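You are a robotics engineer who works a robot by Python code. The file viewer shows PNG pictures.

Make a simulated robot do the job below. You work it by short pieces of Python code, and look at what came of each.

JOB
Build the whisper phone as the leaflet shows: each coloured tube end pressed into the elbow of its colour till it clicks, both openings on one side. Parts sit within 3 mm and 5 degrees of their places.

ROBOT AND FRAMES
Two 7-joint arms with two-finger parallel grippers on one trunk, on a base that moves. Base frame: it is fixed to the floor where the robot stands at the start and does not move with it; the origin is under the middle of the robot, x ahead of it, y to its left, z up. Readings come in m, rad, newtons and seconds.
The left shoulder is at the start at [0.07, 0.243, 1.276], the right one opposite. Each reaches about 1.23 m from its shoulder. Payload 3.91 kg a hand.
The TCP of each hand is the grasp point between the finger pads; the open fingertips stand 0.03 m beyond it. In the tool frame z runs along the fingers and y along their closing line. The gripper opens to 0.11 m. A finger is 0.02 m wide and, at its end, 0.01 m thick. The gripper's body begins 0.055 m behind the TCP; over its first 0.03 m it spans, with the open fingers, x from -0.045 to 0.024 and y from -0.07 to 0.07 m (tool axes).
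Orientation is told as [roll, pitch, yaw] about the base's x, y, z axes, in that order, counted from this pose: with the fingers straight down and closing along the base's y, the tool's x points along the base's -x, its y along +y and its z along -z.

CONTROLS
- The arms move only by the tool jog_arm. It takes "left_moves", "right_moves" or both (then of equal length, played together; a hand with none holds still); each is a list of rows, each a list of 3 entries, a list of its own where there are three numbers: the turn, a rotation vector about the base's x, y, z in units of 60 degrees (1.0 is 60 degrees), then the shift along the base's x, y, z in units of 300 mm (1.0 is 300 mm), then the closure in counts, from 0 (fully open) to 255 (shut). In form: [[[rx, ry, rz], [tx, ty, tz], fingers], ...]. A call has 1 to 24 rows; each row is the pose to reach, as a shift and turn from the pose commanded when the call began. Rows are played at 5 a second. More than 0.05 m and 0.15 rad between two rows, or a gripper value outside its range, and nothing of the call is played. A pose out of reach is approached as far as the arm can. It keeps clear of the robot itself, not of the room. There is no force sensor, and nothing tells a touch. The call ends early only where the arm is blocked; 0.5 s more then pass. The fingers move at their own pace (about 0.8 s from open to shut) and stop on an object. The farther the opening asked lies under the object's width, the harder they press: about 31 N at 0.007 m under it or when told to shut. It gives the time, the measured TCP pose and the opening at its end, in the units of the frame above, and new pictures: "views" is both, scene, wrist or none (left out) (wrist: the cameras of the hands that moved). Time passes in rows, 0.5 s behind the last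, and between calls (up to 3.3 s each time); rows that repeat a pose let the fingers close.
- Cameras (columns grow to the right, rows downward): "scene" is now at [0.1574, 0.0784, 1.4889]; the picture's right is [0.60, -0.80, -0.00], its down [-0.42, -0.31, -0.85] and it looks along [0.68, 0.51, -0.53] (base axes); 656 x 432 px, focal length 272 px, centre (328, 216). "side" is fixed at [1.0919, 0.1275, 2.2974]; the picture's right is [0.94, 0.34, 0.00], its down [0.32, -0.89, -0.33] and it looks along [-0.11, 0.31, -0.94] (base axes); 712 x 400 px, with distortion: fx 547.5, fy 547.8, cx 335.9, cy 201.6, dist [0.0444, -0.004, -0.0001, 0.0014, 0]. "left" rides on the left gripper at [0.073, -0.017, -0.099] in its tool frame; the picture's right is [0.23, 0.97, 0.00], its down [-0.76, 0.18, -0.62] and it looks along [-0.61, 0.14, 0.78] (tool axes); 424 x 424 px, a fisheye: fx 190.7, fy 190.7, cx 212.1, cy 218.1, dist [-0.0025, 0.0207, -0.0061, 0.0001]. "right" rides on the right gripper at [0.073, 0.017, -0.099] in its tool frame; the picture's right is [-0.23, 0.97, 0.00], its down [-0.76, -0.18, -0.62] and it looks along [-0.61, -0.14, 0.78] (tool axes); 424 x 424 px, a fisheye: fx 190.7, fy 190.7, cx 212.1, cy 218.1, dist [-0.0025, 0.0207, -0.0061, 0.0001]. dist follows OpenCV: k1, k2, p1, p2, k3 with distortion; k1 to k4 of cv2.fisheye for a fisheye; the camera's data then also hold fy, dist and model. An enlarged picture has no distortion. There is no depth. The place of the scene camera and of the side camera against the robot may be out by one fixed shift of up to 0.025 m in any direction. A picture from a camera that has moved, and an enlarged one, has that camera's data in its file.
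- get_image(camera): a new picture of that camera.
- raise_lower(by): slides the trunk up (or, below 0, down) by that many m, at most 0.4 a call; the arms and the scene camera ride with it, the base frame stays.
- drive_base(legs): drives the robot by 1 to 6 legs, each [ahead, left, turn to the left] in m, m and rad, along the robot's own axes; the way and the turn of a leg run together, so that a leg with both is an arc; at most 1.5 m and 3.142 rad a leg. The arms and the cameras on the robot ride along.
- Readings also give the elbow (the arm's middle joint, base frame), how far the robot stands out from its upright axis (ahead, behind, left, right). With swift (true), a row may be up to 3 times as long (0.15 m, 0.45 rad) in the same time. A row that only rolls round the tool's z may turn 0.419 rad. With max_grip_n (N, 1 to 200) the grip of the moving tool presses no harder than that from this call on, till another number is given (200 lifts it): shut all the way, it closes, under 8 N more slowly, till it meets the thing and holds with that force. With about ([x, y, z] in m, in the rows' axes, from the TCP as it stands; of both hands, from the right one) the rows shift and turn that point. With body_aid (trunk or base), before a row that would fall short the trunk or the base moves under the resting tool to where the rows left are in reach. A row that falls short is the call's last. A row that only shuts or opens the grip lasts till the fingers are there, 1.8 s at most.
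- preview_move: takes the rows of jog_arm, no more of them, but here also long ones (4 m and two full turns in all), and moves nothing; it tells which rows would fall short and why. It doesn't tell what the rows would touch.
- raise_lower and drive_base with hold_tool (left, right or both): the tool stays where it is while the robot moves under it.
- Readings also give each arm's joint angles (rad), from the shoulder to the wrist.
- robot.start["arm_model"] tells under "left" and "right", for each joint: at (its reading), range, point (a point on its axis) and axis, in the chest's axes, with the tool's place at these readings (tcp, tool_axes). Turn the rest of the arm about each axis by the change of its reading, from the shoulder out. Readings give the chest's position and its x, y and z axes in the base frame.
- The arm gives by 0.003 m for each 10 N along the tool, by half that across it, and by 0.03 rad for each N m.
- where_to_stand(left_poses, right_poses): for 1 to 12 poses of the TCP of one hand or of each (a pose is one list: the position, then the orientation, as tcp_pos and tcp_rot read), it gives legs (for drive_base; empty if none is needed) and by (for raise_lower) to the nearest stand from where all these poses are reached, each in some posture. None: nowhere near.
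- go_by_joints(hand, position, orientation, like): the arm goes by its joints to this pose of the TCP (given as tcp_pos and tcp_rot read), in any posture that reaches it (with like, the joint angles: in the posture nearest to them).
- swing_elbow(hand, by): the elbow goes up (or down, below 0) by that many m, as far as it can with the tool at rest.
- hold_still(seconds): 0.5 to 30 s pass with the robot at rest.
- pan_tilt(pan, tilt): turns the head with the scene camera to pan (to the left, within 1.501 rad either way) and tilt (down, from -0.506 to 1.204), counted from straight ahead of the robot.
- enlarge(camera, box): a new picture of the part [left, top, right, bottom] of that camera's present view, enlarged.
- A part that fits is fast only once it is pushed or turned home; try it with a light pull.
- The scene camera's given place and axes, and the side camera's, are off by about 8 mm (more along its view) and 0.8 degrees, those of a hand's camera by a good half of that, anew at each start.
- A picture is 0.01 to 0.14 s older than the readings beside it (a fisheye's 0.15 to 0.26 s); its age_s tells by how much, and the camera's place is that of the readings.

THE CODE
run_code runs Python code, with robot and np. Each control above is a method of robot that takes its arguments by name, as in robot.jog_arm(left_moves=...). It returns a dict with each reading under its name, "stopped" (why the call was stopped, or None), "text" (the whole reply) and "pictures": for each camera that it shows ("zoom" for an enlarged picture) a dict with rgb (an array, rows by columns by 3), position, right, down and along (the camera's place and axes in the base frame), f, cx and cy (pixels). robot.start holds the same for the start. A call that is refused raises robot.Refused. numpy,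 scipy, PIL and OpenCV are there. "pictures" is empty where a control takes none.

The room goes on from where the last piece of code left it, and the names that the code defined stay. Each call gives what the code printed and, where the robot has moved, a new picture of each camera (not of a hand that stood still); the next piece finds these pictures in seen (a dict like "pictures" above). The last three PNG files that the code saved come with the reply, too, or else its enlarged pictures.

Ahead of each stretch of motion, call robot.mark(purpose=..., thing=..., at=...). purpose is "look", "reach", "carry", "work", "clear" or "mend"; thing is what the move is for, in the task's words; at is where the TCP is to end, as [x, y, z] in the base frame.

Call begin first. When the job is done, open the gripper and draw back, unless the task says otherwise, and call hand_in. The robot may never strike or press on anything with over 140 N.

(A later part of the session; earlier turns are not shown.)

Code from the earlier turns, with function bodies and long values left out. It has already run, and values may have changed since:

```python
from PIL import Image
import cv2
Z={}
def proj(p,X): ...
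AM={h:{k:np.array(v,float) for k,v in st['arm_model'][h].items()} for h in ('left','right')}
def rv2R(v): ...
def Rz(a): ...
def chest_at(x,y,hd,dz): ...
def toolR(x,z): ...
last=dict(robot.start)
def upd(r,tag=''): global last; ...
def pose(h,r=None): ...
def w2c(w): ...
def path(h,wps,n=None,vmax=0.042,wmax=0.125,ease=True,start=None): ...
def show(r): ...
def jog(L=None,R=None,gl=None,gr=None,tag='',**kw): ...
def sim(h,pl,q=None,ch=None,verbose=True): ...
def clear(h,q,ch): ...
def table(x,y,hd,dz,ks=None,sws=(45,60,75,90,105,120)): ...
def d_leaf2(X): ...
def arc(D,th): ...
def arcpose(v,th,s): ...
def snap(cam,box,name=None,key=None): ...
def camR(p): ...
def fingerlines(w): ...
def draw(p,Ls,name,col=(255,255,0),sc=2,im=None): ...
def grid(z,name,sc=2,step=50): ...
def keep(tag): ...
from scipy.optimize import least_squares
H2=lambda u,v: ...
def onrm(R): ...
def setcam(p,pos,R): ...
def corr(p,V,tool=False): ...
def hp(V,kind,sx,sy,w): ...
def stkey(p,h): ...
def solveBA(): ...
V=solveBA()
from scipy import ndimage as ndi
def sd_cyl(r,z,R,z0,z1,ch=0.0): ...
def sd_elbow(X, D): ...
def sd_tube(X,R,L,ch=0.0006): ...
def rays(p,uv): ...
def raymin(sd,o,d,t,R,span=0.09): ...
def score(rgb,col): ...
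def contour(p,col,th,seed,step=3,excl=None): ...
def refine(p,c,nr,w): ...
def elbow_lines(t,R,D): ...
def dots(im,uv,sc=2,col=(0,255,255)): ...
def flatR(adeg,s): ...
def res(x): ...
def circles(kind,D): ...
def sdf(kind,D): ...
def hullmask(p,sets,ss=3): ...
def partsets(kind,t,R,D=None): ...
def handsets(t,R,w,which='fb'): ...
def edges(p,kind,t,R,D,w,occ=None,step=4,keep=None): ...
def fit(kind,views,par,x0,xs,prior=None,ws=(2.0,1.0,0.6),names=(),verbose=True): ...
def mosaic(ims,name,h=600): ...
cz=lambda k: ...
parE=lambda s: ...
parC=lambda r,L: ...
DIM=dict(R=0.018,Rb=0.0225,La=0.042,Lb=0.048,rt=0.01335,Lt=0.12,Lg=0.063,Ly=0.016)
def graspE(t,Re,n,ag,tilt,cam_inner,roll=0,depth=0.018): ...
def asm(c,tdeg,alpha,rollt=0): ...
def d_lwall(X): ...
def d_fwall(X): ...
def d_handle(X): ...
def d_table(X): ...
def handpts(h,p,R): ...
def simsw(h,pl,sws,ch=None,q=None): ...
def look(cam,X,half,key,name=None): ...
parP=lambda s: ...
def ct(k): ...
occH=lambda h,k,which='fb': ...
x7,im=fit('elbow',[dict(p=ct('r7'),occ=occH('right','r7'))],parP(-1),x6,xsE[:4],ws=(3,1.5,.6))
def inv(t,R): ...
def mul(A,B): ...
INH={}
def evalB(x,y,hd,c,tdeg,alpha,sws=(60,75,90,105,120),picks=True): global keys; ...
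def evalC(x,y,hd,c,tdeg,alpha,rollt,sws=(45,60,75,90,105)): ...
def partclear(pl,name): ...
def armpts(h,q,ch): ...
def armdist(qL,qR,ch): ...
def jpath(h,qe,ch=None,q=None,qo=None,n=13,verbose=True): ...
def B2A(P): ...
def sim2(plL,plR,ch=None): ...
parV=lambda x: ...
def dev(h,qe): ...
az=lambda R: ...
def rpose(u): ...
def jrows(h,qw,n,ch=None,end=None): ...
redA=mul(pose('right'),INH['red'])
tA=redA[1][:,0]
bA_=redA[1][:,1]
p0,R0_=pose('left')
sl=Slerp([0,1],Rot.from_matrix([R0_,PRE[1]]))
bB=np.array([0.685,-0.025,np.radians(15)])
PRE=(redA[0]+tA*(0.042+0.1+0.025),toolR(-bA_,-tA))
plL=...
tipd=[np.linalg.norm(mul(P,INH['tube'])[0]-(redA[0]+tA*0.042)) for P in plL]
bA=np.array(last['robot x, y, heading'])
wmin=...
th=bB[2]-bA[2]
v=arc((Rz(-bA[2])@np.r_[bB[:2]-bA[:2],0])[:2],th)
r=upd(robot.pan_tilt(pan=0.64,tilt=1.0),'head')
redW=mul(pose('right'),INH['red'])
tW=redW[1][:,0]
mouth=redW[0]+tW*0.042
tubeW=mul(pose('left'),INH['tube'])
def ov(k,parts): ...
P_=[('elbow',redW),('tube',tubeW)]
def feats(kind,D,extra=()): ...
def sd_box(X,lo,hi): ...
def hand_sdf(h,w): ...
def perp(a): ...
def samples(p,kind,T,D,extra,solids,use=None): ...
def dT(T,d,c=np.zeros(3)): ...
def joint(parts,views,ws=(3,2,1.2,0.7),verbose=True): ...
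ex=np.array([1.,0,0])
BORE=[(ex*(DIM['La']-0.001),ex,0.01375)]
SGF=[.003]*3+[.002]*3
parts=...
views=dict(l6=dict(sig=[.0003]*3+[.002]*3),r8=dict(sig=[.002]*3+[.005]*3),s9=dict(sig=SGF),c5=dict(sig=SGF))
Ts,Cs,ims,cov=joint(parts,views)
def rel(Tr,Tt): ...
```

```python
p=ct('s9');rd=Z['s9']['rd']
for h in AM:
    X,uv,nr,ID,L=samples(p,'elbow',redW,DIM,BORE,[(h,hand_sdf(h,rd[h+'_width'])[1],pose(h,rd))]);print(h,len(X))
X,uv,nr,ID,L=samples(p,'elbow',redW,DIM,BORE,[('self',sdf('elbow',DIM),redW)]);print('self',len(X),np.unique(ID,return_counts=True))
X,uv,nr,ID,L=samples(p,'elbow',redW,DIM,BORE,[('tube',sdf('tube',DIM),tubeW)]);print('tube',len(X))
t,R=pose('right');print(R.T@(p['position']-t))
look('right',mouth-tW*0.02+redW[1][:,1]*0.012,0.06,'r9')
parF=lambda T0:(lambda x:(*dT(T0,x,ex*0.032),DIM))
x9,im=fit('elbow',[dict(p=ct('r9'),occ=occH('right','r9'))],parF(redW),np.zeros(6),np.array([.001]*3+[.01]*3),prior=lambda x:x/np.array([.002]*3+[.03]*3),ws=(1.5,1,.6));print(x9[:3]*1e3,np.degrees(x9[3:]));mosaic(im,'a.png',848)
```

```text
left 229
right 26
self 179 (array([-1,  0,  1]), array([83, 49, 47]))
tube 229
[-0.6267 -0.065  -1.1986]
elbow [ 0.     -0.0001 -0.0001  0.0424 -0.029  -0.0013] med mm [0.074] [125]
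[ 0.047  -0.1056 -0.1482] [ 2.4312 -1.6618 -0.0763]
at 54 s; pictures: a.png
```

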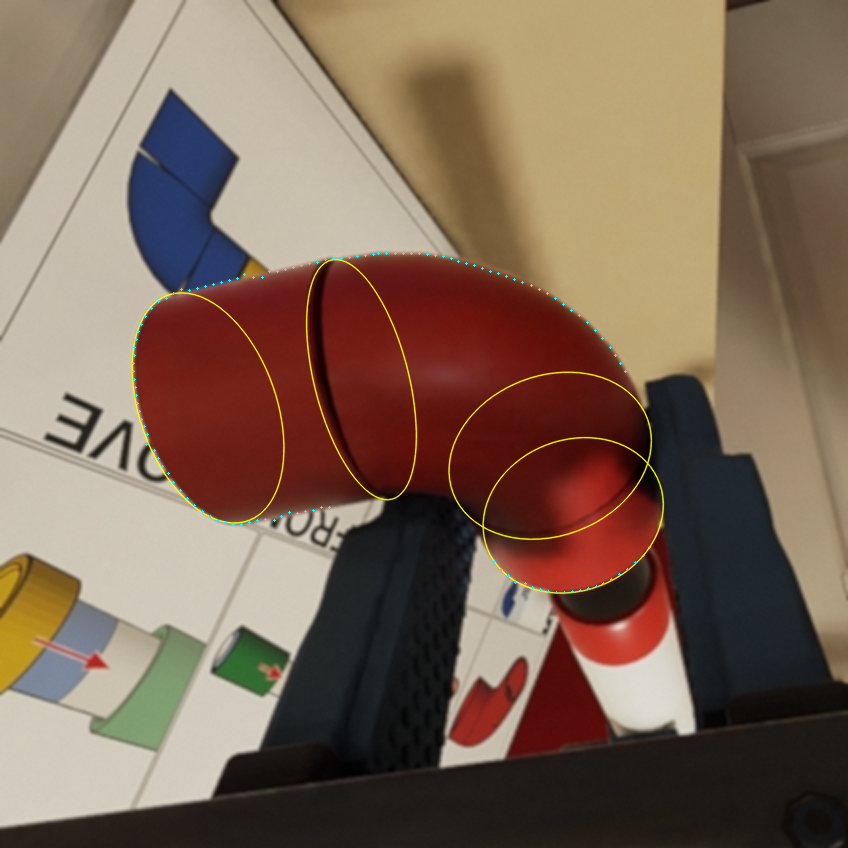

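```python
def hand_sdf(h,w):
    s0=-1 if h=='left' else 1
    def f(X):
        Y=X.copy();Y[...,1]=np.abs(Y[...,1])
        d=np.minimum(sd_box(Y,(-0.0102,w/2+0.0006,-0.055),(0.0102,w/2+0.012,0.0305)),sd_box(Y,(-0.0105,w/2+0.0006,-0.055),(0.0105,w/2+0.018,0.010)))
        d=np.minimum(d,sd_box(Y,(-0.0245,-1,-0.10),(0.0245,0.057,-0.054)))
        d=np.minimum(d,sd_box(Y,(-0.0455,-1,-0.085),(0,0.0175,-0.0535)))
        d=np.minimum(d,sd_cyl(np.hypot(X[...,0],X[...,1]),X[...,2],0.04,-0.16,-0.1))
        return np.minimum(d,np.linalg.norm(X-[0,0,-0.19],axis=-1)-0.048)
    def fc(X): return np.minimum(f(X),sd_box(X,(0.03,s0*0.019-0.02,-0.13),(0.098,s0*0.019+0.02,-0.085)))
    return f,fc
def joint(parts,views,ws=(3,2,1.2,0.7),verbose=True,hsig=None,x0=None):
    """parts: name->dict(kind,hand,T (in hand),sig,c,extra). views: key->dict(sig,use). Left hand is the reference."""
    pn=list(parts);vn=list(views);NP,NV=len(pn),len(vn);rd=Z[vn[0]]['rd']
    sg=np.concatenate([parts[n]['sig'] for n in pn]+[views[k]['sig'] for k in vn]+[hsig or [.002]*3+[.004]*3]);x=np.zeros(len(sg)) if x0 is None else x0
    base={k:(corr(Z[k],V,True) if Z[k]['cam'] in AM else corr(Z[k],V)) for k in vn}
    def state(x):
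        Hs={'left':pose('left',rd),'right':dT(pose('right',rd),x[-6:]),None:(np.zeros(3),np.eye(3))}
        In={n:dT(parts[n]['T'],x[6*i:6*i+6],parts[n].get('c',np.zeros(3))) for i,n in enumerate(pn)}
        Ts={}
        for n in pn: Ts[n]=mul(Ts[parts[n]['on']] if 'on' in parts[n] else Hs[parts[n].get('hand')],In[n])
        Cs={}
        for i,k in enumerate(vn):
            b=base[k];T=dT((b['position'],camR(b)),x[6*(NP+i):][:6])
            if b['cam'] in AM: T=mul(Hs[b['cam']],T)
            Cs[k]=setcam(b,*T)
        return Ts,Cs,Hs,In
    for wmm in ws:
        Ts,Cs,Hs,In=state(x);M=[]
        for k in vn:
            p=Cs[k];hs=[(h,hand_sdf(h,rd[h+'_width'])[0 if p['cam']==h else 1],Hs[h]) for h in AM]
            for n in pn:
                use=views[k].get('use',{}).get(n,parts[n].get('use'))
                if use==[]: continue
                sol=hs+[('self' if m==n else m,sdf(parts[m]['kind'],DIM),Ts[m]) for m in pn]
                X,uv,nr,ID,L=samples(p,parts[n]['kind'],Ts[n],DIM,parts[n].get('extra',()),sol,use)
                if len(X)==0: continue
                w=max(2,wmm*1e-3*p['f']/np.median(L));H,W=p['rgb'].shape[:2]
                m=(uv[:,0]>w+2)&(uv[:,1]>w+2)&(uv[:,0]<W-w-3)&(uv[:,1]<H-w-3);X,uv,nr,ID,L=X[m],uv[m],nr[m],ID[m],L[m]
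                if len(X)==0: continue
                e,ok=refine(p,uv,nr,w)
                if ok.sum(): M.append((k,n,X[ok],e,nr[ok],L[ok]/p['f'],ID[ok]))
        def res(y,raw=False):
            Ts,Cs,_,_=state(y*sg);o=[((proj(Cs[k],Ts[n][0]+X@Ts[n][1].T)-e)*nr).sum(1)*sc for k,n,X,e,nr,sc,ID in M]
            if raw: return o
            r=np.concatenate(o)/(0.00025*max(1,wmm));r=np.sign(r)*np.sqrt(np.log1p(r*r))*0.6
            return np.r_[r,y]
        s=least_squares(res,x/sg,max_nfev=30);x=s.x*sg
    Ts,Cs,Hs,In=state(x);ims={}
    for (k,n,X,e,nr,sc,ID),r in zip(M,res(s.x,True)):
        if verbose: print(k,n,{int(j):(int((ID==j).sum()),round(float(np.median(np.abs(r[ID==j])))*1e3,2)) for j in np.unique(ID)})
        im=ims.get(k);im=cv2.resize(Cs[k]['rgb'],None,fx=2,fy=2,interpolation=cv2.INTER_CUBIC) if im is None else im
        dots(im,e,col=(0,255,255));dots(im,proj(Cs[k],Ts[n][0]+X@Ts[n][1].T),col=(255,0,255));ims[k]=im
    if verbose:
        for i,n in enumerate(pn+vn+['right hand']): print('  d',n,(x[6*i:6*i+3]*1e3).round(2),np.degrees(x[6*i+3:6*i+6]).round(2))
    return dict(T=Ts,C=Cs,H=Hs,In=In,ims=ims,x=x,cost=s.cost)
INH['red']=dT(INH['red'],x9,ex*0.032)
SGM=[.0004]*3+[.003]*3
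parts=dict(red=dict(kind='elbow',T=INH['red'],sig=[.001]*3+[.02,.02,.006],c=ex*0.032,extra=BORE,hand='right'),tube=dict(kind='tube',T=INH['tube'],sig=[.001]*3+[.01]*3,hand='left'))
views=dict(l6=dict(sig=SGM),r9=dict(sig=SGM),s9=dict(sig=SGF),c5=dict(sig=SGF))
x0=np.zeros(42);x0[-6:-3]=pose('right')[1].T@(-0.002*redW[1][:,1]-0.001*tW)
F=joint(parts,views,x0=x0);ims=F['ims']
print('fit  ',rel(F['T']['red'],F['T']['tube']))
mosaic([ims['l6'],ims['r9']],'a.png',848);mosaic([ims['s9'][300:,300:1000],ims['c5'][300:796,450:1100]],'b.png',744)
```

```text
l6 red {-1: (39, 0.28), 0: (36, 0.29), 2: (30, 0.14)}
l6 tube {-1: (67, 0.04), 0: (24, 0.18), 2: (28, 0.07), 3: (16, 0.06)}
r9 red {-1: (75, 0.28), 0: (23, 0.1), 1: (28, 0.1)}
r9 tube {-1: (83, 0.16), 0: (30, 0.53), 2: (30, 0.13)}
s9 red {0: (44, 0.18)}
s9 tube {-1: (105, 0.19), 0: (24, 0.32), 2: (24, 0.12), 3: (5, 0.26)}
c5 red {0: (16, 0.22)}
c5 tube {-1: (74, 0.07), 0: (24, 0.36), 1: (8, 0.21), 2: (24, 0.13), 3: (8, 0.04)}
  d red [-0.36 -0.08  0.03] [-0.28 -0.01 -0.02]
  d tube [-0.42  0.25  1.43] [ 0.26  0.18 -0.  ]
  d l6 [-0.09 -0.17  0.26] [-0.16  0.11  0.07]
  d r9 [0.07 0.1  0.03] [ 0.15 -0.03 -0.05]
  d s9 [ 0.07 -1.28  0.7 ] [0.04 0.   0.06]
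  d c5 [ 0.4  -1.53  5.09] [0.04 0.01 0.01]
  d right hand [-1.31  1.61 -1.32] [ 0.06  0.37 -0.02]
fit   gap 27.07  b -1.58  z(-n) -0.05 mm; tilt b -0.13 z -2.22 deg
at 54 s; pictures: a.png
```

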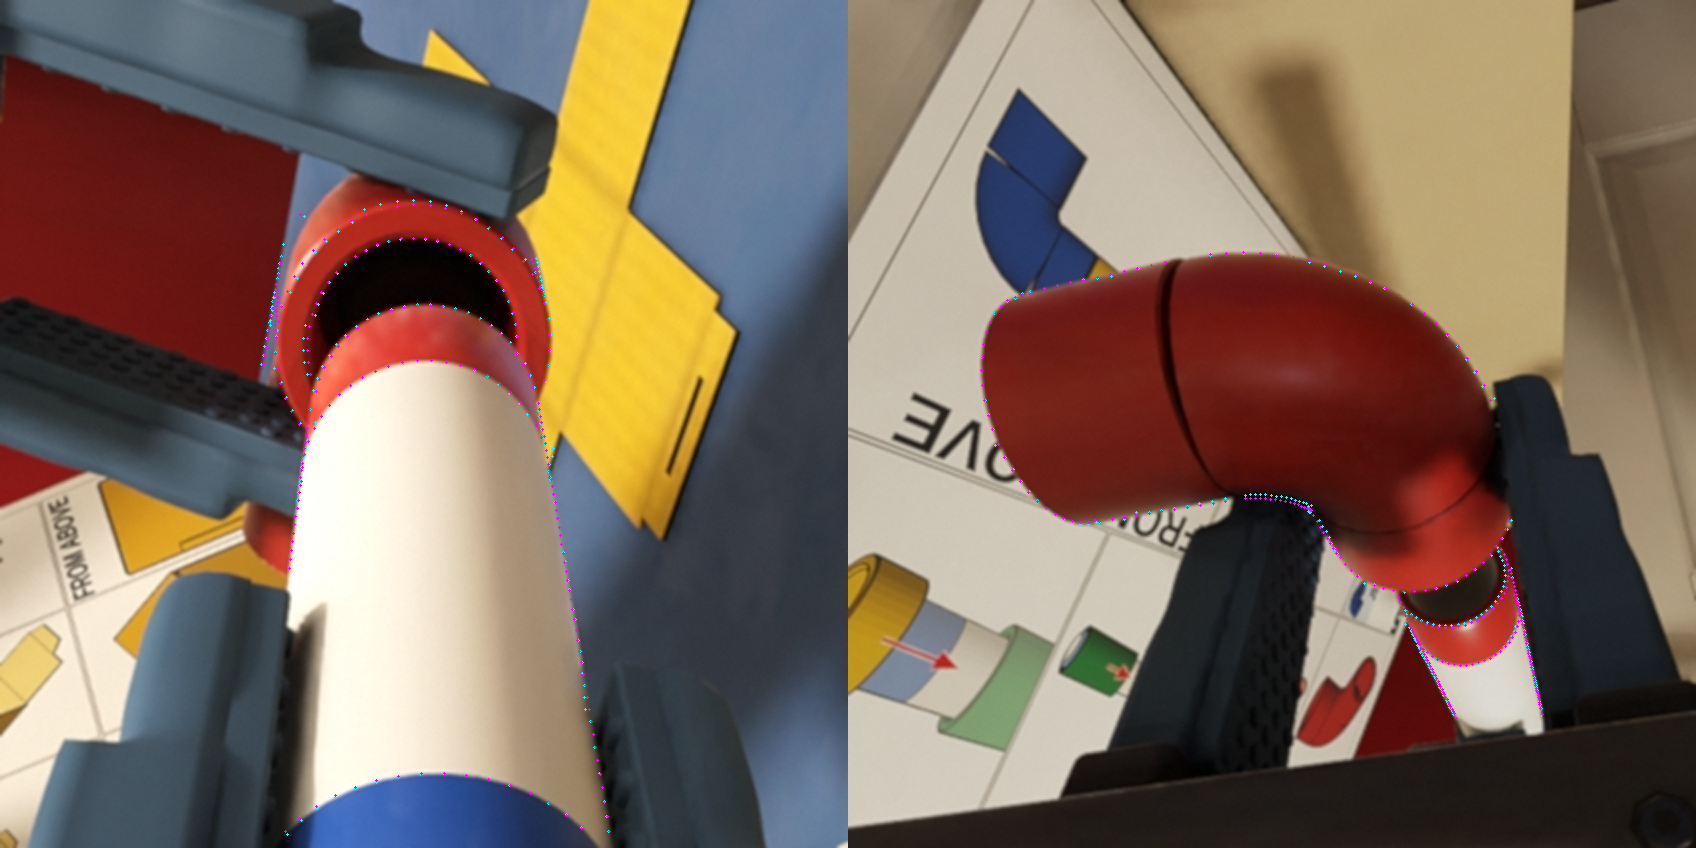

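```python
def bright(im,g=0.55): return (255*(im/255.)**g).astype(np.uint8)
c=F['C']['l6'];raw=bright(cv2.resize(c['rgb'],None,fx=4,fy=4,interpolation=cv2.INTER_CUBIC))
m=hullmask(c,partsets('elbow',*F['T']['red']),4);o=raw.copy();cv2.drawContours(o,cv2.findContours(m,cv2.RETR_EXTERNAL,cv2.CHAIN_APPROX_NONE)[0],-1,(0,255,255),1)
Image.fromarray(np.hstack([raw[300:1150,440:1200],o[300:1150,440:1200]])).save('a.png')
# same pixels at the grasp and now
a,b=Z['r7'],Z['r9'];Ka=np.array([[a['f'],0,a['cx']],[0,a['f'],a['cy']],[0,0,1]]);Kb=np.array([[b['f'],0,b['cx']],[0,b['f'],b['cy']],[0,0,1]])
S2=np.array([[2,0,.5],[0,2,.5],[0,0,1]])
wb=cv2.warpPerspective(b['rgb'],S2@Ka@np.linalg.inv(Kb),(848,848),flags=cv2.INTER_CUBIC);wa=cv2.warpPerspective(a['rgb'],S2.astype(float),(848,848),flags=cv2.INTER_CUBIC)
e=cv2.Canny(cv2.GaussianBlur(bright(wb),(0,0),2),20,50)>0;o=bright(wa);o[e]=(0,255,255);Image.fromarray(o).save('b.png')
Image.fromarray(ims['s9'][400:,400:1000]).save('c.png')
```

```text
at 54 s; pictures: a.png, b.png, c.png
```

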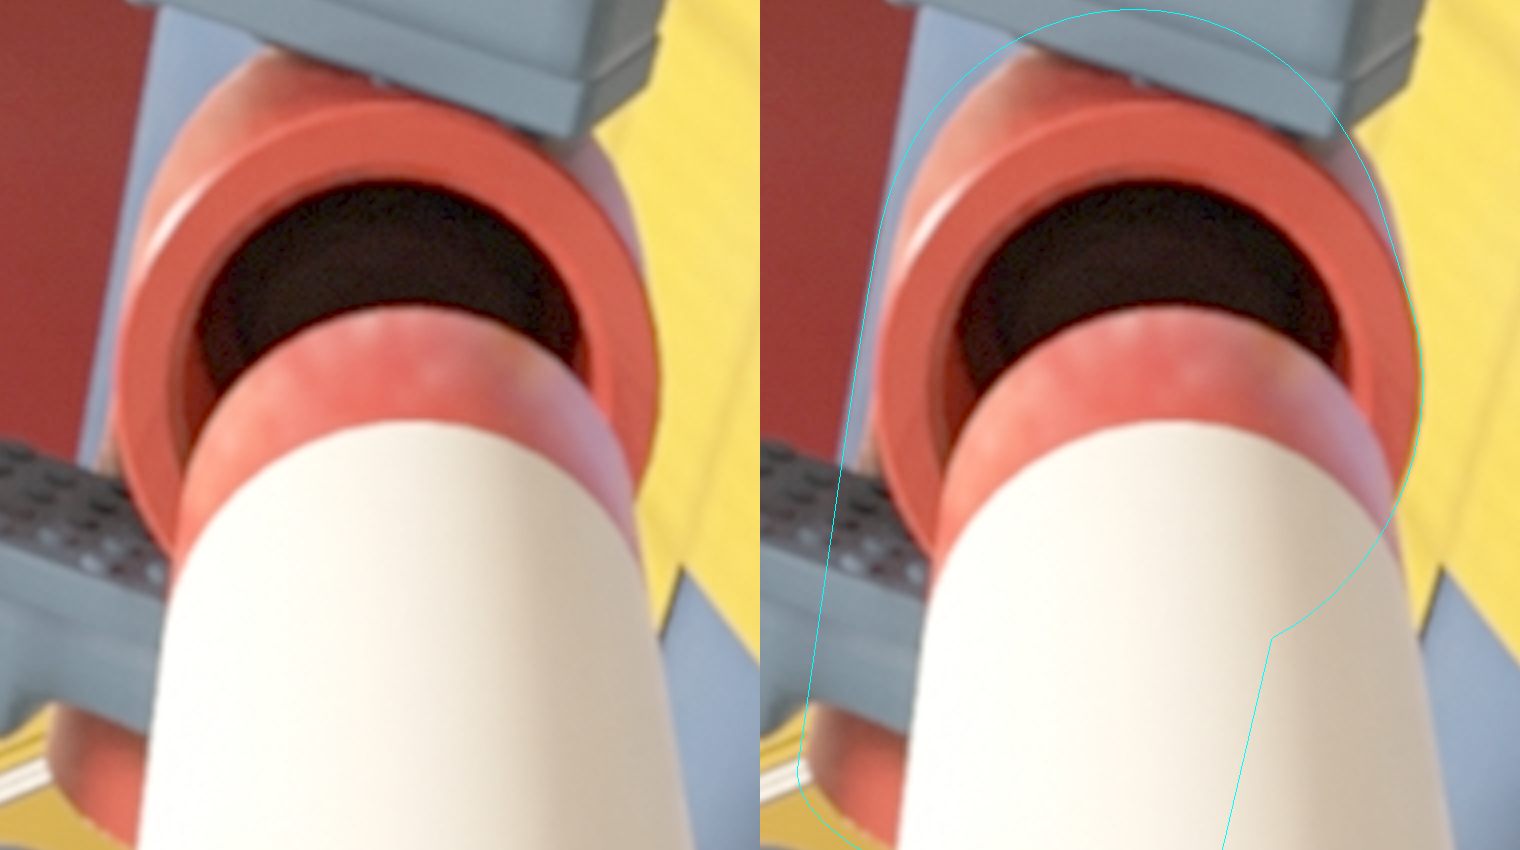

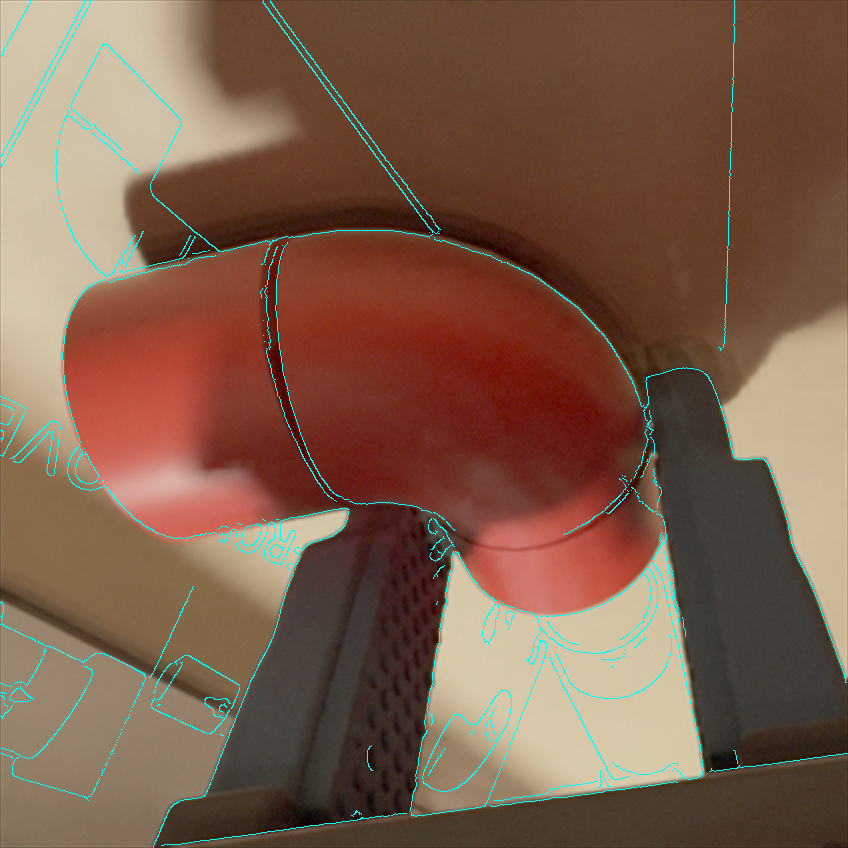

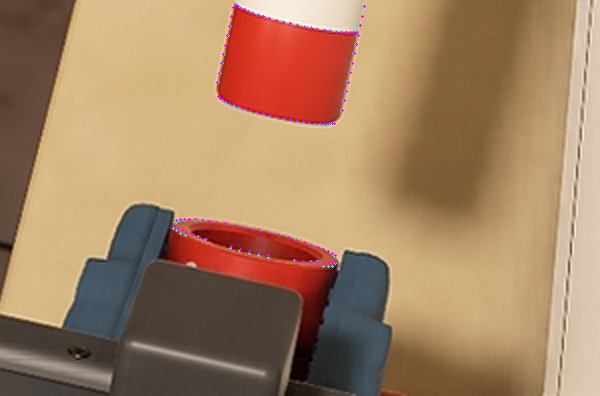

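```python
INH['red']=mul(inv(*pose('right',Z['r7']['rd'])),(x7[:3],flatR(x7[3],-1)))
parts=dict(red=dict(kind='elbow',T=INH['red'],sig=[.0007]*3+[.004,.004,.004],c=ex*0.032,extra=BORE,hand='right'),tube=dict(kind='tube',T=INH['tube'],sig=[.001]*3+[.006]*3,hand='left'))
views=dict(l6=dict(sig=SGM,use=dict(red=[0,2])),r9=dict(sig=SGM,use=dict(tube=['s',2])),s9=dict(sig=SGF),c5=dict(sig=SGF))
F=joint(parts,views,x0=x0,ws=(2,1.2,0.7,0.5));ims=F['ims']
print('fit  ',rel(F['T']['red'],F['T']['tube']))
c=F['C']['l6'];o=bright(cv2.resize(c['rgb'],None,fx=4,fy=4,interpolation=cv2.INTER_CUBIC))
m=hullmask(c,partsets('elbow',*F['T']['red']),4);cv2.drawContours(o,cv2.findContours(m,cv2.RETR_EXTERNAL,cv2.CHAIN_APPROX_NONE)[0],-1,(0,255,255),1)
Image.fromarray(o[300:1150,440:1200]).save('a.png')
```

```text
l6 red {0: (36, 0.24), 2: (30, 0.11)}
l6 tube {-1: (67, 0.05), 0: (24, 0.21), 2: (29, 0.06), 3: (16, 0.05)}
r9 red {-1: (75, 0.4), 0: (23, 0.23), 1: (27, 0.02)}
r9 tube {-1: (82, 0.17), 2: (30, 0.27)}
s9 red {0: (37, 0.07)}
s9 tube {-1: (105, 0.19), 0: (24, 0.26), 2: (24, 0.15), 3: (6, 0.22)}
c5 red {0: (32, 0.38)}
c5 tube {-1: (74, 0.07), 0: (24, 0.42), 1: (8, 0.22), 2: (24, 0.06), 3: (8, 0.05)}
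  d red [-0.34 -0.13 -0.05] [ 0.12  0.06 -0.04]
  d tube [-0.15 -0.06  1.16] [ 0.08  0.11 -0.  ]
  d l6 [-0.03 -0.12  0.19] [-0.13  0.    0.01]
  d r9 [0.05 0.11 0.07] [ 0.11 -0.04 -0.08]
  d s9 [-0.07 -0.26  1.4 ] [0.06 0.01 0.06]
  d c5 [ 0.59 -1.64  4.36] [0.03 0.02 0.  ]
  d right hand [-0.8   1.48 -1.52] [-0.02  0.26 -0.05]
fit   gap 27.33  b -1.68  z(-n) 0.66 mm; tilt b -0.05 z -0.20 deg
at 54 s; pictures: a.png
```

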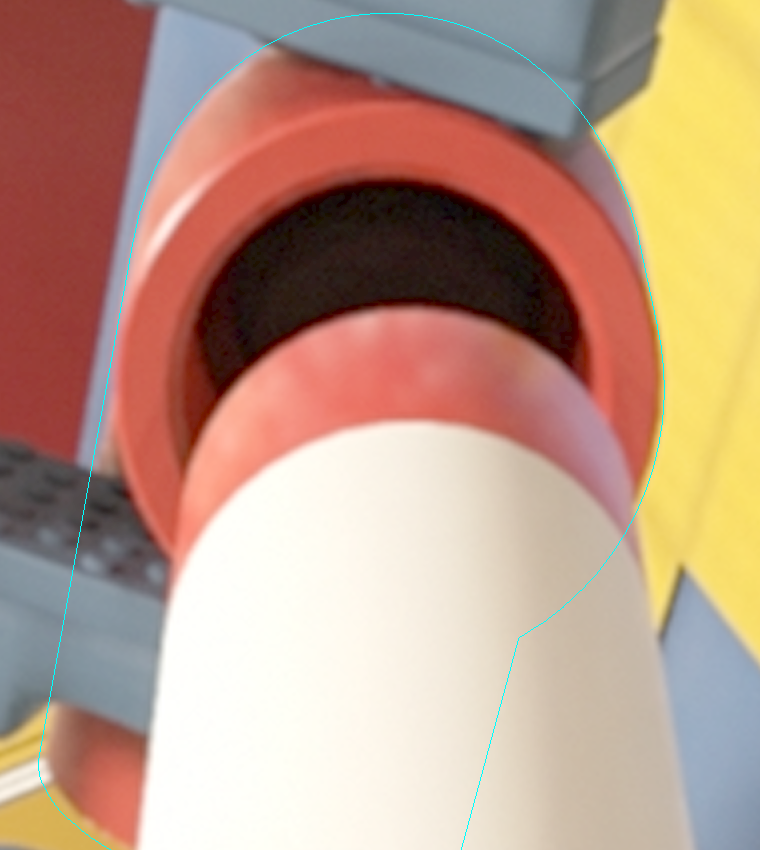

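```python
def shift(h,d,us,g=None,tag='',rot=np.zeros(3),about=None,**kw):
    """plain shift d (and small turn about a world point) from the commanded pose"""
    p0,Rr=pose(h);c=p0 if about is None else np.array(about)
    pl=[(c+rv2R(rot*min(u,1))@(p0-c)+np.array(d)*u,rv2R(rot*min(u,1))@Rr) for u in us]
    return jog(**{('L' if h=='left' else 'R'):pl,('gl' if h=='left' else 'gr'):g},tag=tag,**kw)
def settle(): return upd(robot.hold_still(seconds=0.5),'hold')
Tr,Tt=F['T']['red'],F['T']['tube'];tW=Tr[1][:,0]
d=Tr[0]+tW*(0.042+0.004)-Tt[0];print(d)
robot.mark(purpose='work',thing='tube into red elbow',at=(pose('left')[0]+d-tW*0.024).tolist())
shift('left',d,[0.35,0.75,0.95,1.0],tag='tube near');settle()
mouth=Tr[0]+tW*0.042
def meas_tube(tag,x0):
    look('scene',mouth+tW*0.03,0.06,'c'+tag);look('side',mouth+tW*0.03,0.06,'s'+tag);look('left',mouth+tW*0.03,0.045,'l'+tag);look('right',mouth-tW*0.02+Tr[1][:,1]*0.012,0.06,'r'+tag)
    views={'l'+tag:dict(sig=SGM,use=dict(red=[0,2])),'r'+tag:dict(sig=SGM,use=dict(tube=['s',2])),'s'+tag:dict(sig=SGF),'c'+tag:dict(sig=SGF)}
    F=joint(parts,views,x0=x0,ws=(2,1.2,0.7,0.5));print('fit  ',rel(F['T']['red'],F['T']['tube']));im=F['ims']
    mosaic([im['l'+tag],im['r'+tag]],'a.png',760);mosaic([im['s'+tag][:,300:1100],im['c'+tag][:,250:1100]],'b.png',760);return F
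F=meas_tube('T1',F['x'])
```

```text
[ 0.0043 -0.0222 -0.006 ]
stopped: None clock 55.6
left [0.9922, 0.3883, 0.9608] [-1.281, 0.001, 0.12] w 0.0257 q [-0.33   1.11  -0.34   1.988  2.264 -1.07  -0.279] elb [0.5256, 0.6746, 1.2252] sw 90.6
right [1.0054, 0.2697, 0.9431] [-0.005, -0.593, 1.691] w 0.0354 q [ 1.669 -0.215 -2.534  2.1    0.044 -0.651  1.874] elb [1.2887, 0.0194, 1.4974] sw 134.3
base [0.6879, -0.0319, 0.252] chest [0.6922, -0.0193, 1.4754] [-0.922, 0.018]
lT1 red {0: (37, 0.26), 2: (25, 0.28)}
lT1 tube {-1: (72, 0.04), 0: (24, 0.16), 2: (29, 0.11), 3: (21, 0.05)}
rT1 red {-1: (75, 0.36), 0: (18, 0.11), 1: (27, 0.04)}
rT1 tube {-1: (84, 0.12), 2: (28, 0.1)}
sT1 red {0: (22, 0.13)}
sT1 tube {-1: (107, 0.18), 0: (24, 0.25), 2: (25, 0.12), 3: (6, 0.3)}
cT1 red {0: (32, 0.26)}
cT1 tube {-1: (70, 0.05), 0: (18, 0.22), 1: (8, 0.26), 2: (24, 0.02), 3: (8, 0.06)}
  d red [-0.52 -0.19 -0.02] [ 0.08  0.16 -0.06]
  d tube [-0.25  0.02  1.25] [ 0.13  0.15 -0.  ]
  d lT1 [-0.04 -0.18  0.22] [-0.17  0.04  0.05]
  d rT1 [0.02 0.15 0.15] [ 0.18 -0.08 -0.06]
  d sT1 [ 0.38 -0.88  0.03] [0.06 0.02 0.09]
  d cT1 [ 0.62 -2.07  5.08] [ 0.03  0.03 -0.02]
  d right hand [-1.27  1.   -0.79] [-0.01  0.32 -0.02]
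fit   gap 3.52  b 0.84  z(-n) -0.14 mm; tilt b -0.06 z -0.11 deg
at 56 s; pictures: scene, left, side, a.png, b.png
```

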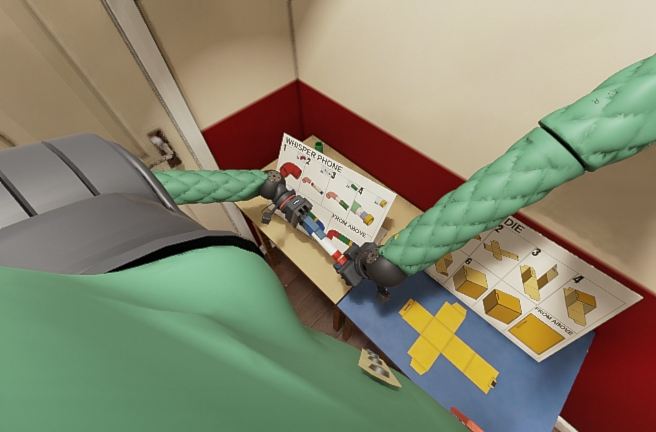

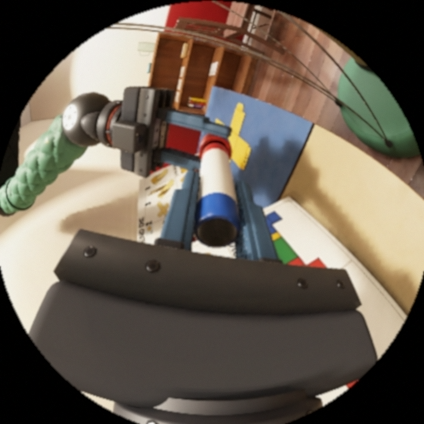

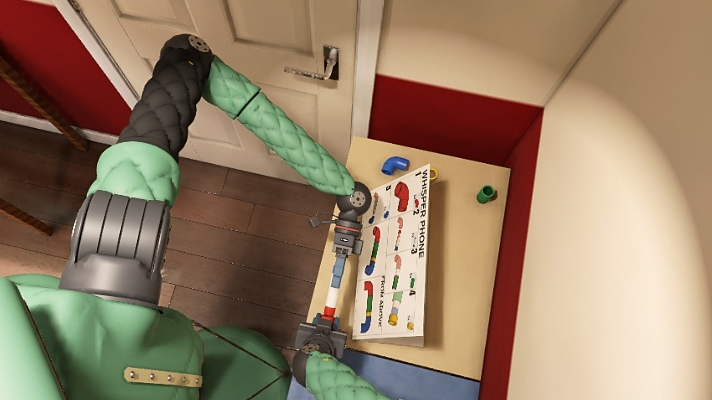

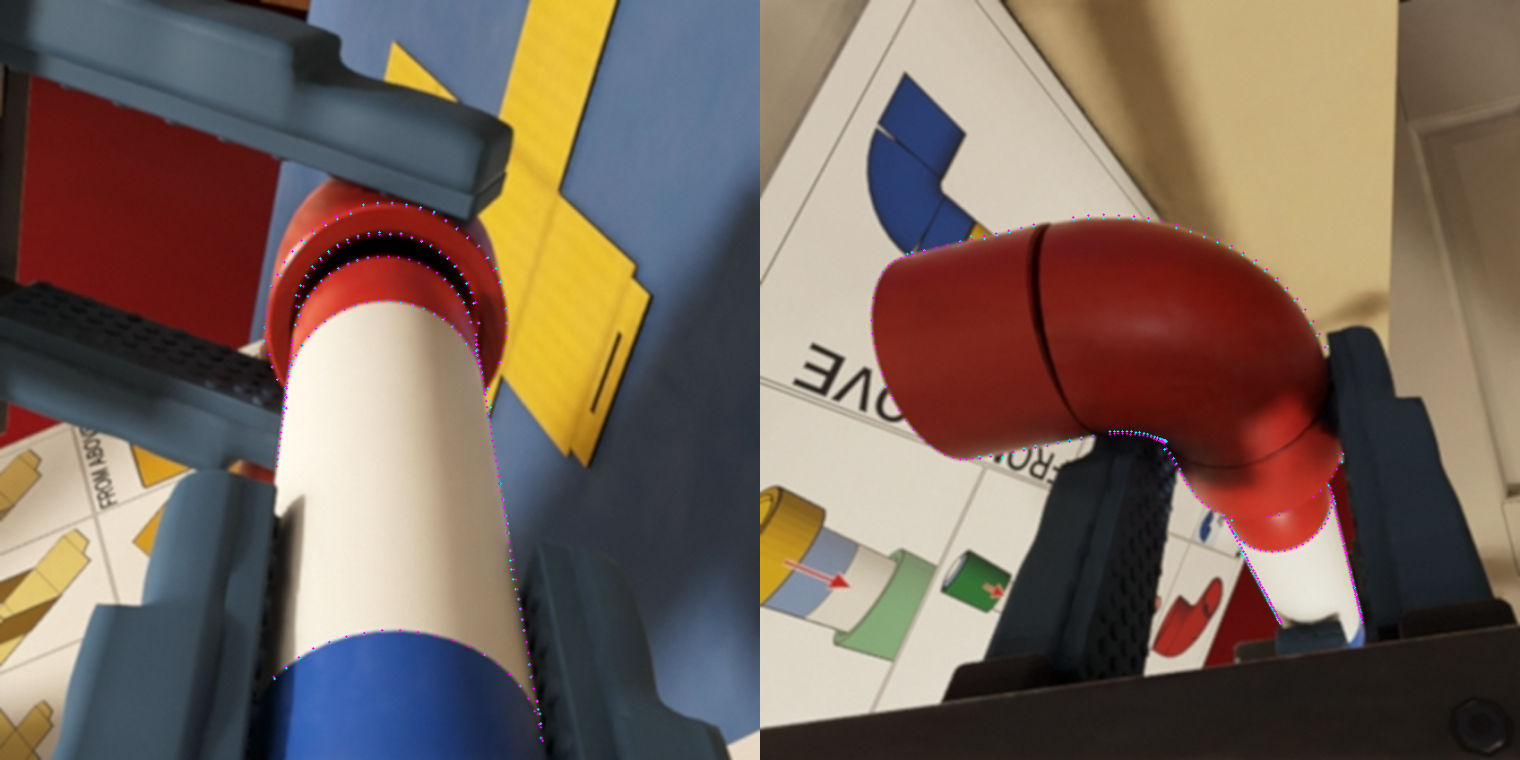

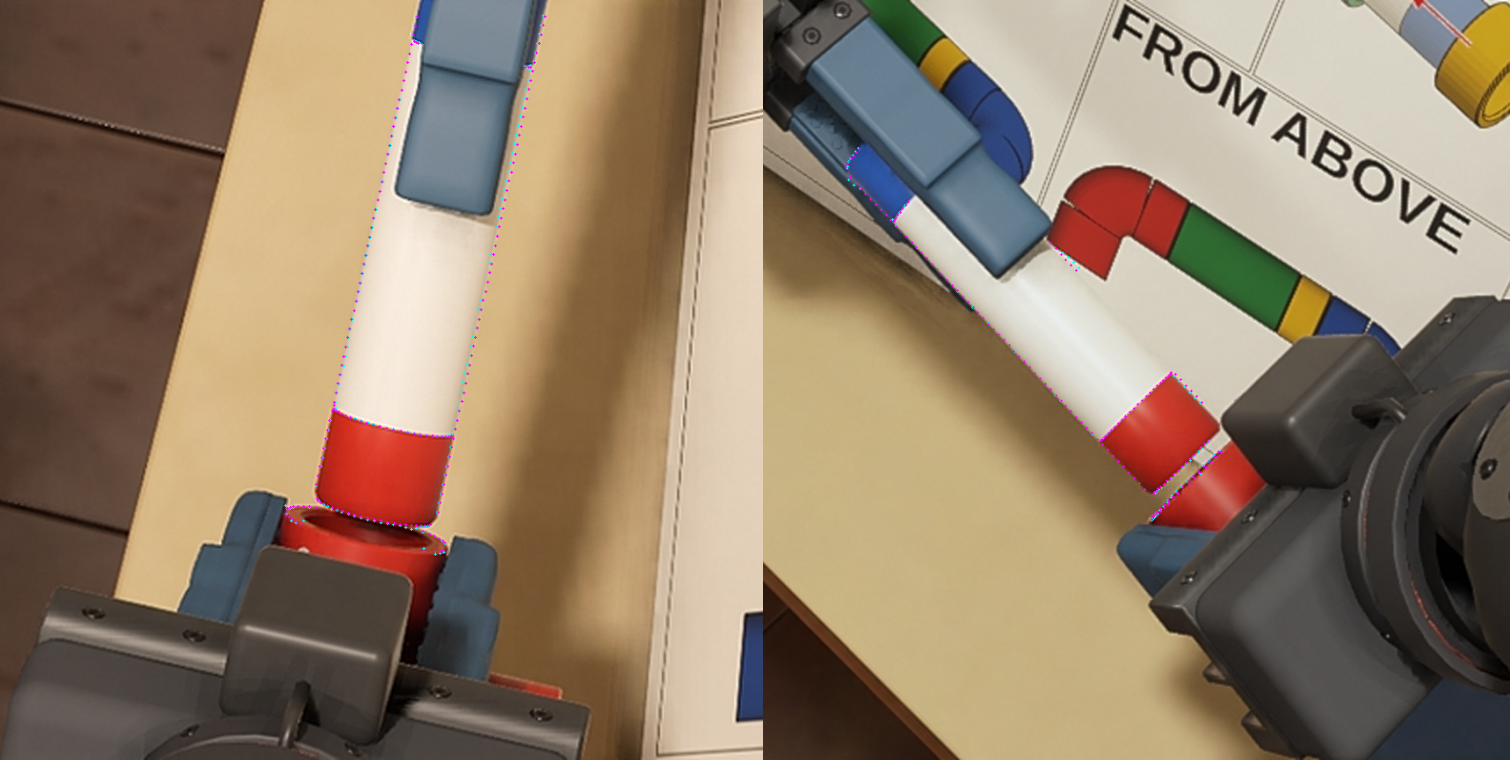

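```python
def rect(c,o,ax,half=(0.03,0.03),res=0.00007):
    """view of camera c laid onto the plane through o that holds the axis ax and faces the camera"""
    v=c['position']-o;v-=ax*(v@ax);v/=np.linalg.norm(v);w=np.cross(ax,v)
    a=np.arange(-half[0],half[0],res);b=np.arange(half[1],-half[1],-res);A,B=np.meshgrid(a,b)
    uv=proj(c,o+A.reshape(-1,1)*w+B.reshape(-1,1)*ax).reshape(*A.shape,2).astype(np.float32)
    return cv2.remap(c['rgb'],uv[...,0],uv[...,1],cv2.INTER_CUBIC),w,a,b
def ticks(im,a,b,xs=(),ys=()):
    im=im.copy()
    for x in xs: im[::6,np.abs(a-x).argmin()]=(0,255,255)
    for y in ys: im[np.abs(b-y).argmin(),::6]=(0,255,0)
    return im
Tr=F['T']['red'];tW=Tr[1][:,0];mouth=Tr[0]+tW*0.042;o=[]
for k in ('sT1','cT1'):
    im,w,a,b=rect(F['C'][k],mouth,tW,(0.026,0.026));print(k,Tr[1].T@w);o.append(ticks(im,a,b,(-0.018,-0.01335,0,0.01335,0.018),(0,)))
Image.fromarray(np.hstack(o)).save('a.png')
```

```text
sT1 [-0.      0.9988  0.0484]
cT1 [-0.      0.9517 -0.3072]
at 56 s; pictures: a.png
```

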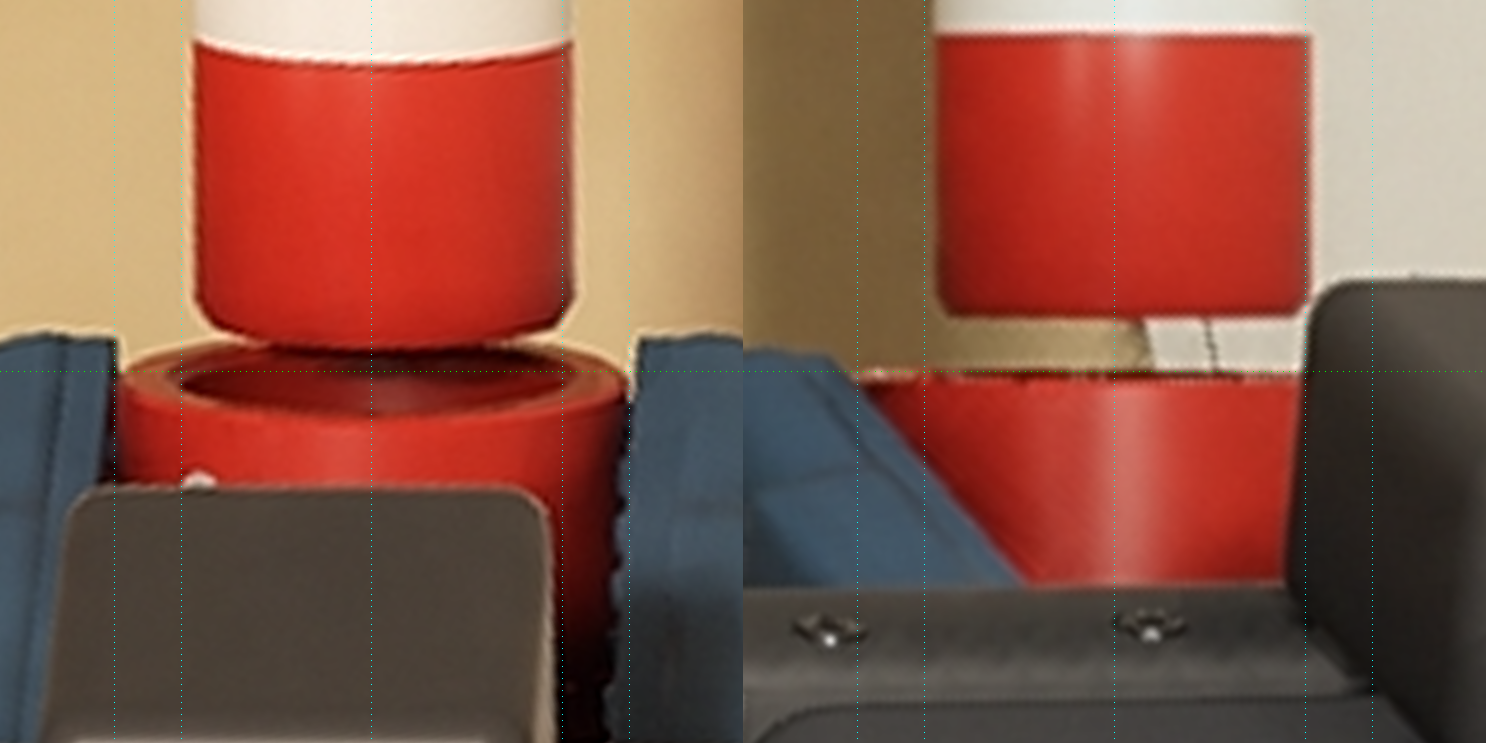

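```python
Tt=F['T']['tube'];off=Tt[0]-mouth;lat=off-tW*(off@tW)
p0,Rr=pose('left');PL0=p0.copy();PR0=pose('right')[0].copy()
adv=[0.001,0.003,0.005,0.008,0.012,0.016,0.019,0.022,0.025,0.027]
pl=[(p0-lat*min(1,(i+1)/1.5)-tW*a,Rr) for i,a in enumerate(adv)]
r=jog(L=pl,tag='press tube');settle()
print('left moved',(PL0-pose('left')[0])@tW,'right moved',(PR0-pose('right')[0])@tW)
def jointview(tag,F,c,half=(0.026,0.026),ys=(0,),name='a.png'):
    o=[]
    for cam,k0 in (('side','s'),('scene','c')):
        look(cam,c,0.06,k0+tag);ref=[v for k,v in F['C'].items() if v['cam']==cam][0]
        im,w,a,b=rect(setcam(Z[k0+tag],ref['position'],camR(ref)),c,tW,half,res=half[1]/370);o.append(ticks(im,a,b,(-0.018,-0.01335,0.01335,0.018),ys))
    Image.fromarray(np.hstack(o)).save(name)
jointview('T2',F,mouth)
```

```text
stopped: None clock 58.4
left [0.9951, 0.3646, 0.9535] [-1.279, -0.001, 0.12] w 0.0257 q [-0.311  1.079 -0.374  2.004  2.218 -1.044 -0.251] elb [0.5256, 0.6672, 1.2125] sw 88.3
right [1.0052, 0.2678, 0.9433] [-0.004, -0.591, 1.694] w 0.0354 q [ 1.67  -0.216 -2.536  2.101  0.045 -0.649  1.873] elb [1.2854, 0.0205, 1.5001] sw 134.5
base [0.6879, -0.0319, 0.252] chest [0.6922, -0.0196, 1.4754] [-0.922, 0.018]
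left moved 0.024966625072531824 right moved 0.0018535678051691728
at 59 s; pictures: scene, left, side, a.png
```

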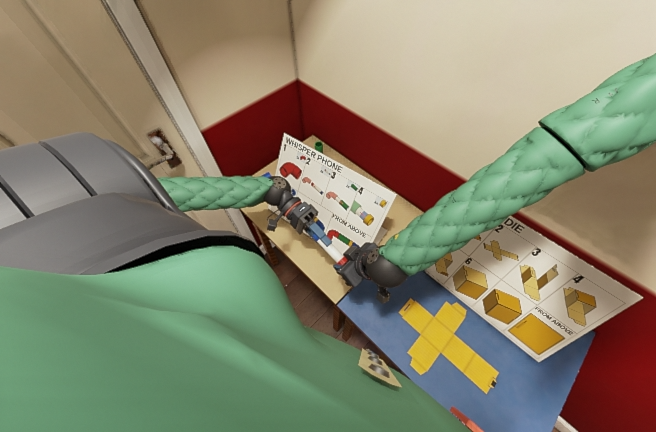

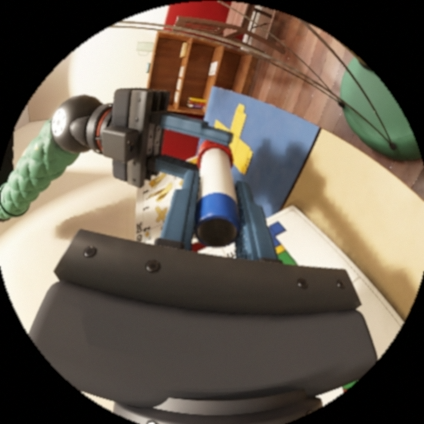

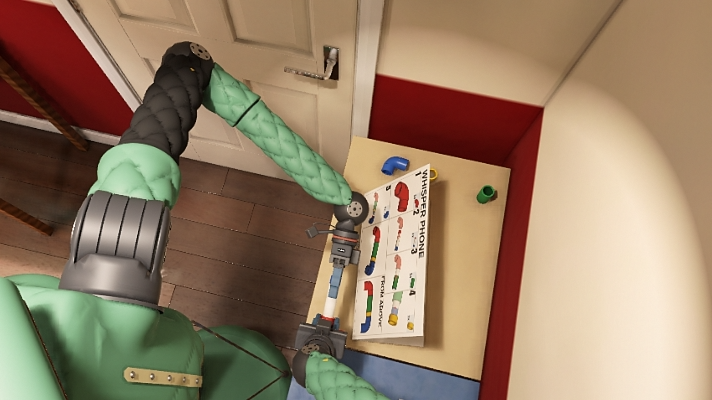

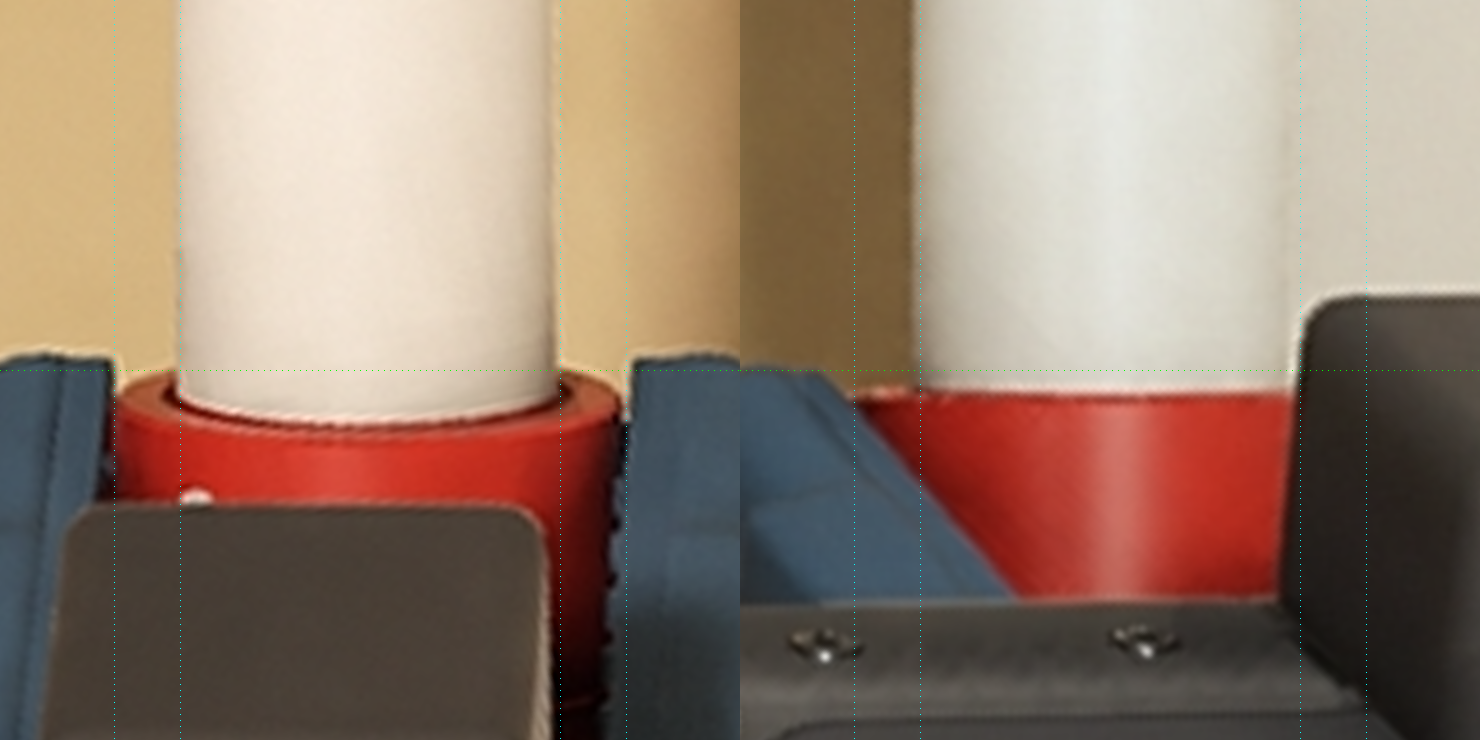

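```python
def profile(key,F,c,lo,hi,xs,res=0.00005):
    """colour along the axis (mean over a strip), as the camera sees it"""
    cam=Z[key]['cam'];ref=[v for k,v in F['C'].items() if v['cam']==cam][0];cc=setcam(Z[key],ref['position'],camR(ref))
    v=cc['position']-c;v-=tW*(v@tW);v/=np.linalg.norm(v);w=np.cross(tW,v);s=np.arange(lo,hi,res);out=0
    for x,r in xs:
        uv=proj(cc,c+s[:,None]*tW+w*x+v*np.sqrt(max(r*r-x*x,0)))
        out=out+np.stack([ndi.map_coordinates(cc['rgb'][...,k].astype(float),[uv[:,1],uv[:,0]],order=1) for k in range(3)],1)
    return s,out/len(xs)
def edgeat(key,F,c,lo,hi,xs):
    s,p=profile(key,F,c,lo,hi,xs);g=np.linalg.norm(ndi.gaussian_filter1d(p,5,axis=0,order=1),axis=1);i=g.argmax();w=np.maximum(g-0.6*g[i],0)*(np.abs(s-s[i])<0.0012)
    return (s*w).sum()/w.sum()
def depth(tag):
    look('scene',mouth+tW*0.04,0.06,'cd'+tag)
    bl=edgeat('cd'+tag,F,mouth,0.068,0.084 if tag!='0' else 0.11,[(x,0.01335) for x in np.linspace(-0.0115,-0.009,5)])
    mo=edgeat('cd'+tag,F,mouth,-0.009,0.004,[(x,0.018) for x in np.linspace(-0.008,0.008,9)])
    print('blue band at %.2f, mouth at %.2f, between %.2f mm'%(bl*1e3,mo*1e3,(bl-mo)*1e3))
b1=edgeat('cT1',F,mouth,0.098,0.11,[(x,0.01335) for x in np.linspace(-0.0115,-0.009,5)]);r1=edgeat('cT1',F,mouth,0.018,0.03,[(x,0.01335) for x in np.linspace(-0.008,0.008,9)]);e1=edgeat('cT1',F,mouth,0.002,0.008,[(x,0.012) for x in np.linspace(-0.008,0.008,9)])
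print('before: tip %.2f red band %.2f blue band %.2f -> tip to blue band %.2f'%(e1*1e3,r1*1e3,b1*1e3,(b1-e1)*1e3))
depth('1')
r=shift('left',-tW*0.006,[0.35,0.7,1.0],tag='press more');settle()
print('left moved',(PL0-pose('left')[0])@tW,'right moved',(PR0-pose('right')[0])@tW)
depth('2');jointview('T3',F,mouth)
```

```text
before: tip 3.88 red band 23.55 blue band 103.43 -> tip to blue band 99.55
blue band at 78.79, mouth at -1.24, between 80.03 mm
stopped: None clock 59.7
left [0.9959, 0.3628, 0.9531] [-1.28, -0.004, 0.117] w 0.0257 q [-0.304  1.073 -0.379  2.002  2.213 -1.047 -0.246] elb [0.5266, 0.6641, 1.2084] sw 87.8
right [1.0048, 0.2658, 0.9429] [-0.004, -0.587, 1.693] w 0.0354 q [ 1.67  -0.213 -2.539  2.103  0.045 -0.651  1.874] elb [1.2854, 0.02, 1.5011] sw 134.6
base [0.6879, -0.0319, 0.252] chest [0.6923, -0.0196, 1.4754] [-0.922, 0.018]
left moved 0.027007467534503022 right moved 0.003731657674893511
blue band at 75.89, mouth at -3.96, between 79.84 mm
at 60 s; pictures: scene, side, a.png
```

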